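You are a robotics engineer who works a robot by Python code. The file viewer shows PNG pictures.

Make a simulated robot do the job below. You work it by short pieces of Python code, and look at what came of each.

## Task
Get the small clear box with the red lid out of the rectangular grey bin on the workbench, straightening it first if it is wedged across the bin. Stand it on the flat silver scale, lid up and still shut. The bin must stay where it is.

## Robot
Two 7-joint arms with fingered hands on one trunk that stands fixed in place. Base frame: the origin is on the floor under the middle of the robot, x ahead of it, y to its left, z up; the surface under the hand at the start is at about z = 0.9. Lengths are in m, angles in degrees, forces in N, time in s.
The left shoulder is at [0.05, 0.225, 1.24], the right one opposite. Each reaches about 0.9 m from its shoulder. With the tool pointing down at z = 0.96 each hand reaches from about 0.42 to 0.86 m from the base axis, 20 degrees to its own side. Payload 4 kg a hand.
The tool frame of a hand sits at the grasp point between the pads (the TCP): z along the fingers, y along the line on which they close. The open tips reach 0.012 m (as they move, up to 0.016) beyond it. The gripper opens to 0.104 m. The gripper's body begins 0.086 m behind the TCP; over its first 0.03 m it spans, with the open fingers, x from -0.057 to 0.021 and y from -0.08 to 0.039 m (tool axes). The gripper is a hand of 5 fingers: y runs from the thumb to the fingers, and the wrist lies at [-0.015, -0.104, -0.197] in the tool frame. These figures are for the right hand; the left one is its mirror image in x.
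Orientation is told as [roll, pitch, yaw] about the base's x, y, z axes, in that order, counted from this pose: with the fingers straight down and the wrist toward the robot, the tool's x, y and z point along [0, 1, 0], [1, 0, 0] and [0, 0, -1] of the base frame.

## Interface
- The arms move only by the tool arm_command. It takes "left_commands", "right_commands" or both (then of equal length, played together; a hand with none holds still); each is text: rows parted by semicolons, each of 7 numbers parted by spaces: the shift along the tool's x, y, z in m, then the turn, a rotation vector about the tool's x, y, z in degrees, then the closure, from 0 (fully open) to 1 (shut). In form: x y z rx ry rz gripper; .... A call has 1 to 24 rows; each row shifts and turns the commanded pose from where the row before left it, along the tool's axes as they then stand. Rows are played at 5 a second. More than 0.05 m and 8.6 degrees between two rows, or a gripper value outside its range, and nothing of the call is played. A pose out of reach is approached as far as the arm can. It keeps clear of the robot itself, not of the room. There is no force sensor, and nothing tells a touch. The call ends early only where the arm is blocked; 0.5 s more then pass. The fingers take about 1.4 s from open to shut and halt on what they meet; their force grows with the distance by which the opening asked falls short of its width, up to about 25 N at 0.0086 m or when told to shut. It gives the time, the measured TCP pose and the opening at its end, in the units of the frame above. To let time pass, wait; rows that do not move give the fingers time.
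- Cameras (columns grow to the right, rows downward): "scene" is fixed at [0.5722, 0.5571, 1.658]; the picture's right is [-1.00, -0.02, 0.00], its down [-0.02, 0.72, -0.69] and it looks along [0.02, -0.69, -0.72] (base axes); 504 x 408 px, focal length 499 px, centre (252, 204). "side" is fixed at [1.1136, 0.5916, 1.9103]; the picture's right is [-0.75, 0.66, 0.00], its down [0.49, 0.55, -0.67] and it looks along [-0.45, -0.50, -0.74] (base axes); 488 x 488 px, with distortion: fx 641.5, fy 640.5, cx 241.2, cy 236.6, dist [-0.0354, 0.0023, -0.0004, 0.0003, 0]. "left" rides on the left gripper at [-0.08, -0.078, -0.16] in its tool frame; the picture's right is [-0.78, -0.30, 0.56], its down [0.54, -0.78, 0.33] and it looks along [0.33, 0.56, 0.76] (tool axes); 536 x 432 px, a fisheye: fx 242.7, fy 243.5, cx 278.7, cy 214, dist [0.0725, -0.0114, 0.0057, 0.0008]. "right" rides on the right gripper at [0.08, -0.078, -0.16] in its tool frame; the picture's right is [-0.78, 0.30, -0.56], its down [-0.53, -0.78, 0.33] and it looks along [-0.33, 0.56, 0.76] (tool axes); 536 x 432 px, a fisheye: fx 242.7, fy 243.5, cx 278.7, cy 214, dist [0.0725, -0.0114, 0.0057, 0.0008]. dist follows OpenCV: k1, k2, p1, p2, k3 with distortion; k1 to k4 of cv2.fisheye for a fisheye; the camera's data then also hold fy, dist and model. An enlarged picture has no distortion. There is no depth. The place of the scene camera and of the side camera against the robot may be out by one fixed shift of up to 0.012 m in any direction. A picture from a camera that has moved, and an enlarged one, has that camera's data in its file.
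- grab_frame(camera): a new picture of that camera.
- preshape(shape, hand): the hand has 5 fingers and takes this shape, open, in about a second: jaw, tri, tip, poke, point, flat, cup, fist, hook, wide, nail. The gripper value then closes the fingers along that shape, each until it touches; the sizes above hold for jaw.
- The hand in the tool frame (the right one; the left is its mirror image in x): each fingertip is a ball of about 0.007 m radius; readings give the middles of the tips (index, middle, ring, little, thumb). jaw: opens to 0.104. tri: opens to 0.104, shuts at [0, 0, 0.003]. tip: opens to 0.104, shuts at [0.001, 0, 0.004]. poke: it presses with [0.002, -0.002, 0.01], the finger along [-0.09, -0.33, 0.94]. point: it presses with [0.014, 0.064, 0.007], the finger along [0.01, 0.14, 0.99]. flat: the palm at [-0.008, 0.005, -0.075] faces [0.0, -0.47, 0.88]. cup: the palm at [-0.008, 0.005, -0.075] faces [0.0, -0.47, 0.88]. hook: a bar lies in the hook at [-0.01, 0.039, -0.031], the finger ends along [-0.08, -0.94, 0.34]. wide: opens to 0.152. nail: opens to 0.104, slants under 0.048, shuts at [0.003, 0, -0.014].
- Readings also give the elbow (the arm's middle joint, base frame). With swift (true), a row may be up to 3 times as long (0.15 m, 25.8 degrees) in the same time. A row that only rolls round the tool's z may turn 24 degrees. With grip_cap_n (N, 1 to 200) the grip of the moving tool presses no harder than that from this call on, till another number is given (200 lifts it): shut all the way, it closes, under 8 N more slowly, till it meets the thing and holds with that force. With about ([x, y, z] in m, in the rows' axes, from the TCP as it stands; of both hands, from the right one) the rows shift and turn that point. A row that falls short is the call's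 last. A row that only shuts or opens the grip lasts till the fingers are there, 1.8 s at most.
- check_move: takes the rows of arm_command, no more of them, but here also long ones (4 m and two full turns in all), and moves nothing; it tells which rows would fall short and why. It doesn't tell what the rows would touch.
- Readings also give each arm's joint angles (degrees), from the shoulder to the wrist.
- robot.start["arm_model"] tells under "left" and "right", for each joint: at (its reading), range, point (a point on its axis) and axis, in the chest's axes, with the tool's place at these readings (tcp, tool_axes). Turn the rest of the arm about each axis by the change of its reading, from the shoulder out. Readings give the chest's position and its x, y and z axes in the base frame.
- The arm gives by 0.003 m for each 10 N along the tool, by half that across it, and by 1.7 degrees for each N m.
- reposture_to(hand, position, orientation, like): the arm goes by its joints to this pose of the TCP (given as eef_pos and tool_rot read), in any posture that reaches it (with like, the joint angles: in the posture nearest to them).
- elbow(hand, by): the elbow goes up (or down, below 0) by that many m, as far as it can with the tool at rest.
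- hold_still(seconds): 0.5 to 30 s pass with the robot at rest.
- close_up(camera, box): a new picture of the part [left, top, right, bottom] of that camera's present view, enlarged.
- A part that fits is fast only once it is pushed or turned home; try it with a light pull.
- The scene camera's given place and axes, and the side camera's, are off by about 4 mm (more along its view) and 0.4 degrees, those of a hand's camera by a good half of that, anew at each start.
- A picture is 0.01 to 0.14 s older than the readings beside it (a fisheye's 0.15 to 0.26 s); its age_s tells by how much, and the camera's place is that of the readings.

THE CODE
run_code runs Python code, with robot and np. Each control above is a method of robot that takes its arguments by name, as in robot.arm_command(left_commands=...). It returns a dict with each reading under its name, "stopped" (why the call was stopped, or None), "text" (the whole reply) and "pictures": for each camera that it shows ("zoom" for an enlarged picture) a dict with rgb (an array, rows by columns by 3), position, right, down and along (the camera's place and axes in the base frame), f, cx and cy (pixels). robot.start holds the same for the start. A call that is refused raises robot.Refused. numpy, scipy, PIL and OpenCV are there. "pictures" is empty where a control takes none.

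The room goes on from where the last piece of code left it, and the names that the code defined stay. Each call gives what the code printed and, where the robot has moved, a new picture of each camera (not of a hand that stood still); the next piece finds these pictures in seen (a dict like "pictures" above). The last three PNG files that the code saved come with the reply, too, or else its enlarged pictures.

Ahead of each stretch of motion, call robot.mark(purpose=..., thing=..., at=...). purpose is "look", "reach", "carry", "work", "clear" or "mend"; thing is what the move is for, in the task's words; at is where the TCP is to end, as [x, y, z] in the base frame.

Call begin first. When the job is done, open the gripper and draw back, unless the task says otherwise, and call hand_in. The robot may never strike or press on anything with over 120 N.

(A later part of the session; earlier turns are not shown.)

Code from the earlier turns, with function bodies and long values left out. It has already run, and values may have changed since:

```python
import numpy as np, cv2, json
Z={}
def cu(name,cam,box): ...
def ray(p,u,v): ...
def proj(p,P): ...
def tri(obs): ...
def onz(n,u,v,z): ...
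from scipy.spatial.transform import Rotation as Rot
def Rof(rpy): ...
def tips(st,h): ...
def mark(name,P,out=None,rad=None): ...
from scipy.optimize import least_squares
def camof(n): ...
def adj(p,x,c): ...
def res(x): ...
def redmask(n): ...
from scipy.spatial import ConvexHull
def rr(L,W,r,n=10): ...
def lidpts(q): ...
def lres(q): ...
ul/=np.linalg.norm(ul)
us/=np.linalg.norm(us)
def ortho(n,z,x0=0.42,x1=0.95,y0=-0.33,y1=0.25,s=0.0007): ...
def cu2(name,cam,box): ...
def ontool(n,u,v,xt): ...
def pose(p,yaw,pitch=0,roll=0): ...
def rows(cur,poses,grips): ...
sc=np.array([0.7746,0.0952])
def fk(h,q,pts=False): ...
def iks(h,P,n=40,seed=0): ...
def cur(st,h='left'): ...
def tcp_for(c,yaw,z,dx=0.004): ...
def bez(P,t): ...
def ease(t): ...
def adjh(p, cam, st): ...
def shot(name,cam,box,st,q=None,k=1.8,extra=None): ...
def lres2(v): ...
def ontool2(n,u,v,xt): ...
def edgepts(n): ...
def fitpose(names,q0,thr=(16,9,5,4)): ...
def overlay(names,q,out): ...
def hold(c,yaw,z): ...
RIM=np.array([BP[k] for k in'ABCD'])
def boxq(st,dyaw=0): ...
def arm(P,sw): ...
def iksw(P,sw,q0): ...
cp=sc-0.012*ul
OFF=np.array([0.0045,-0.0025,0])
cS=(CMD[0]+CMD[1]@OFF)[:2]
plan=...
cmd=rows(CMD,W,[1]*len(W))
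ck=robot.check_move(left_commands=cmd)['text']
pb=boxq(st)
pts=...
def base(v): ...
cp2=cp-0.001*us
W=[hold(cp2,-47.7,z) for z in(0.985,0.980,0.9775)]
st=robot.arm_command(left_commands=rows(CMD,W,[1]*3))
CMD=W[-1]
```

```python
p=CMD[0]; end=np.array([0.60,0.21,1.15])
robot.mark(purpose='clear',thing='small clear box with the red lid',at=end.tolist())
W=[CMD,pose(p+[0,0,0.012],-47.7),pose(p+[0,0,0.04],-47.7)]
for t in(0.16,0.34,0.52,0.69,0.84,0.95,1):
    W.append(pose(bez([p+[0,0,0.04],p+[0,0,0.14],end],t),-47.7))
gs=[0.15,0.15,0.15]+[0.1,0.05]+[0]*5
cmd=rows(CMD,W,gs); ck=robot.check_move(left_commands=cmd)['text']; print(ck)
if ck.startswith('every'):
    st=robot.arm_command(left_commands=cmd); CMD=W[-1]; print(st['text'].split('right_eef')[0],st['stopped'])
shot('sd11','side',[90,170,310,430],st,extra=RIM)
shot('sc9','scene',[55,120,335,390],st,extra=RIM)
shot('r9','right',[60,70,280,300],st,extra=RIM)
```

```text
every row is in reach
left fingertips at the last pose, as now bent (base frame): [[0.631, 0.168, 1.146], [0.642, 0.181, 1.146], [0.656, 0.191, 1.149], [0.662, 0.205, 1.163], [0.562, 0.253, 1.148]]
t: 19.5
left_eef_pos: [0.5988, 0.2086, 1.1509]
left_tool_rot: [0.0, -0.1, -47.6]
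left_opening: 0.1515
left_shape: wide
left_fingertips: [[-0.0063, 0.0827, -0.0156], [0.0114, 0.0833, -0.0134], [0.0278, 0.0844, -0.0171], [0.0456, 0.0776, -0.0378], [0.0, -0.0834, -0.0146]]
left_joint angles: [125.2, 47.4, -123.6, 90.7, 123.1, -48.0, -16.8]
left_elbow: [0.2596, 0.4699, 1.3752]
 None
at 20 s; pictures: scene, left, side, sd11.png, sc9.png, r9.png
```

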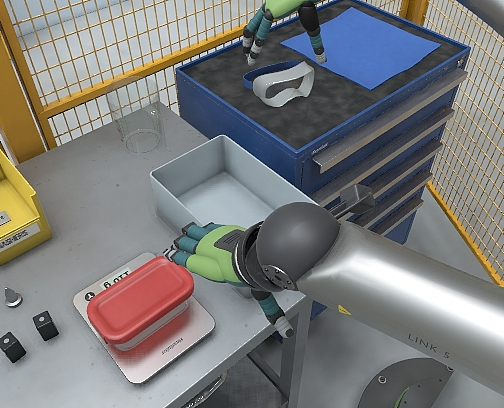

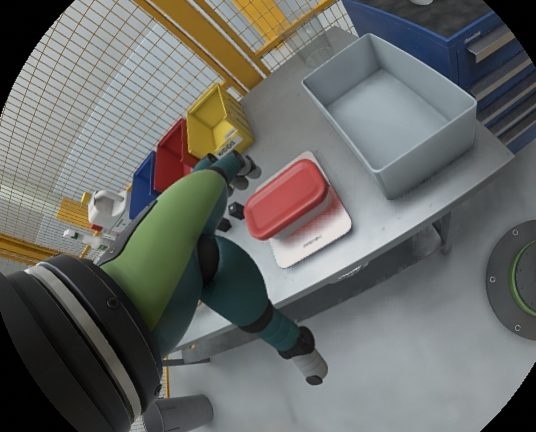

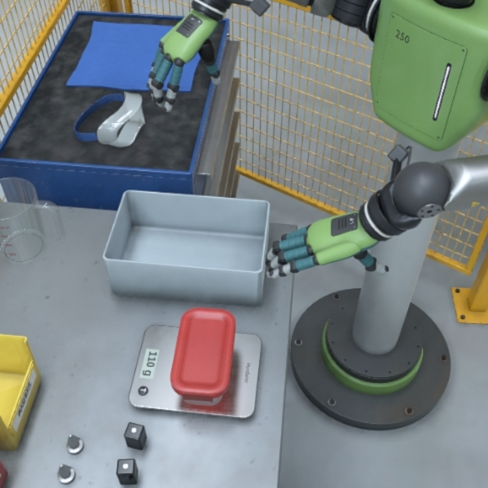

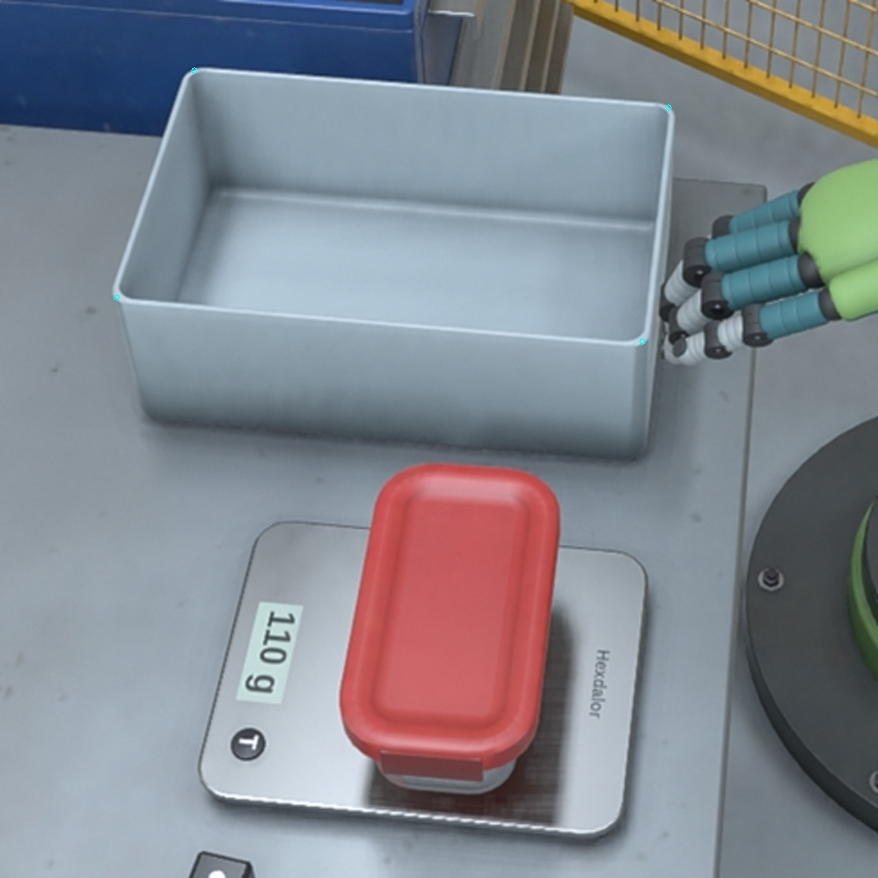

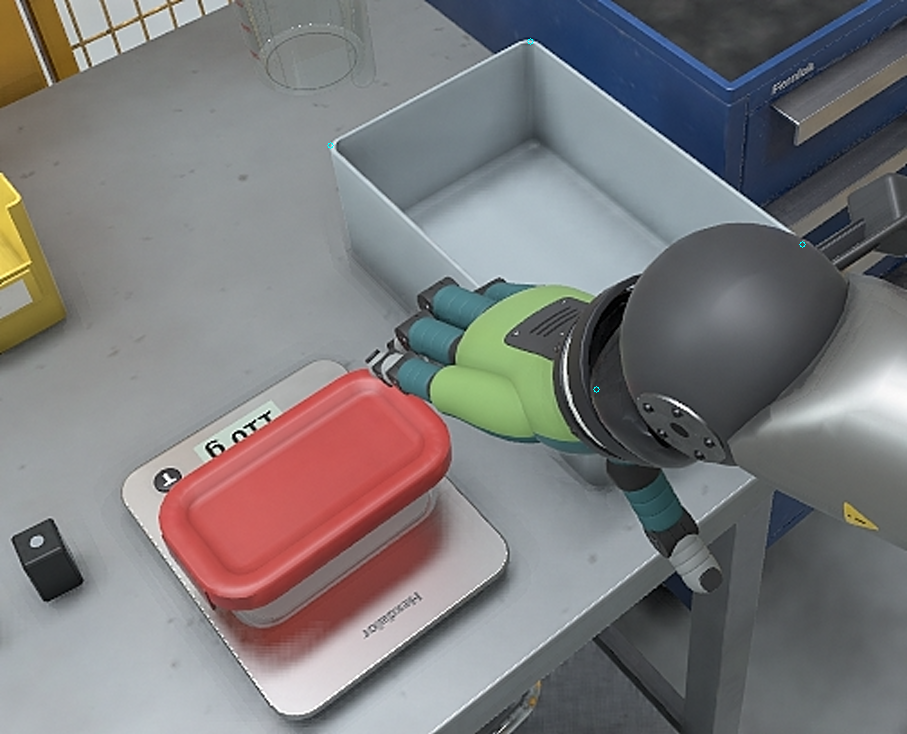

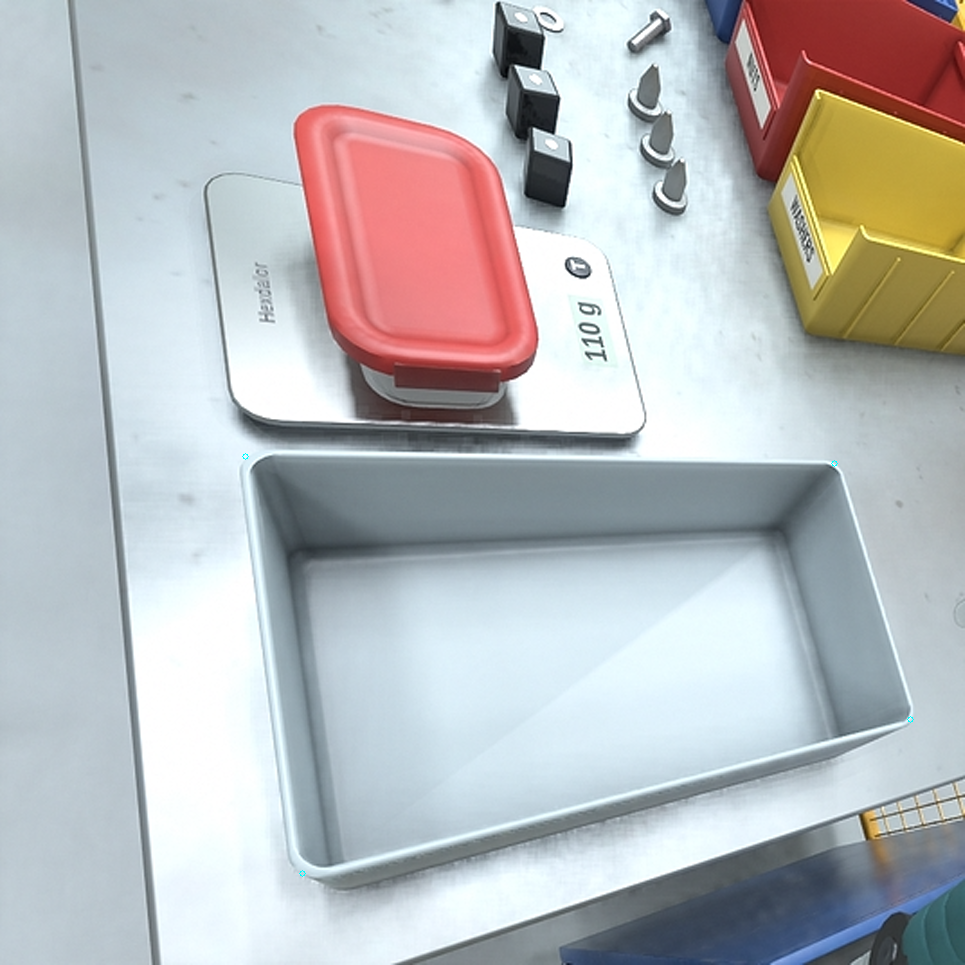

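Request:
hand_in()

```text
Handed in.
```

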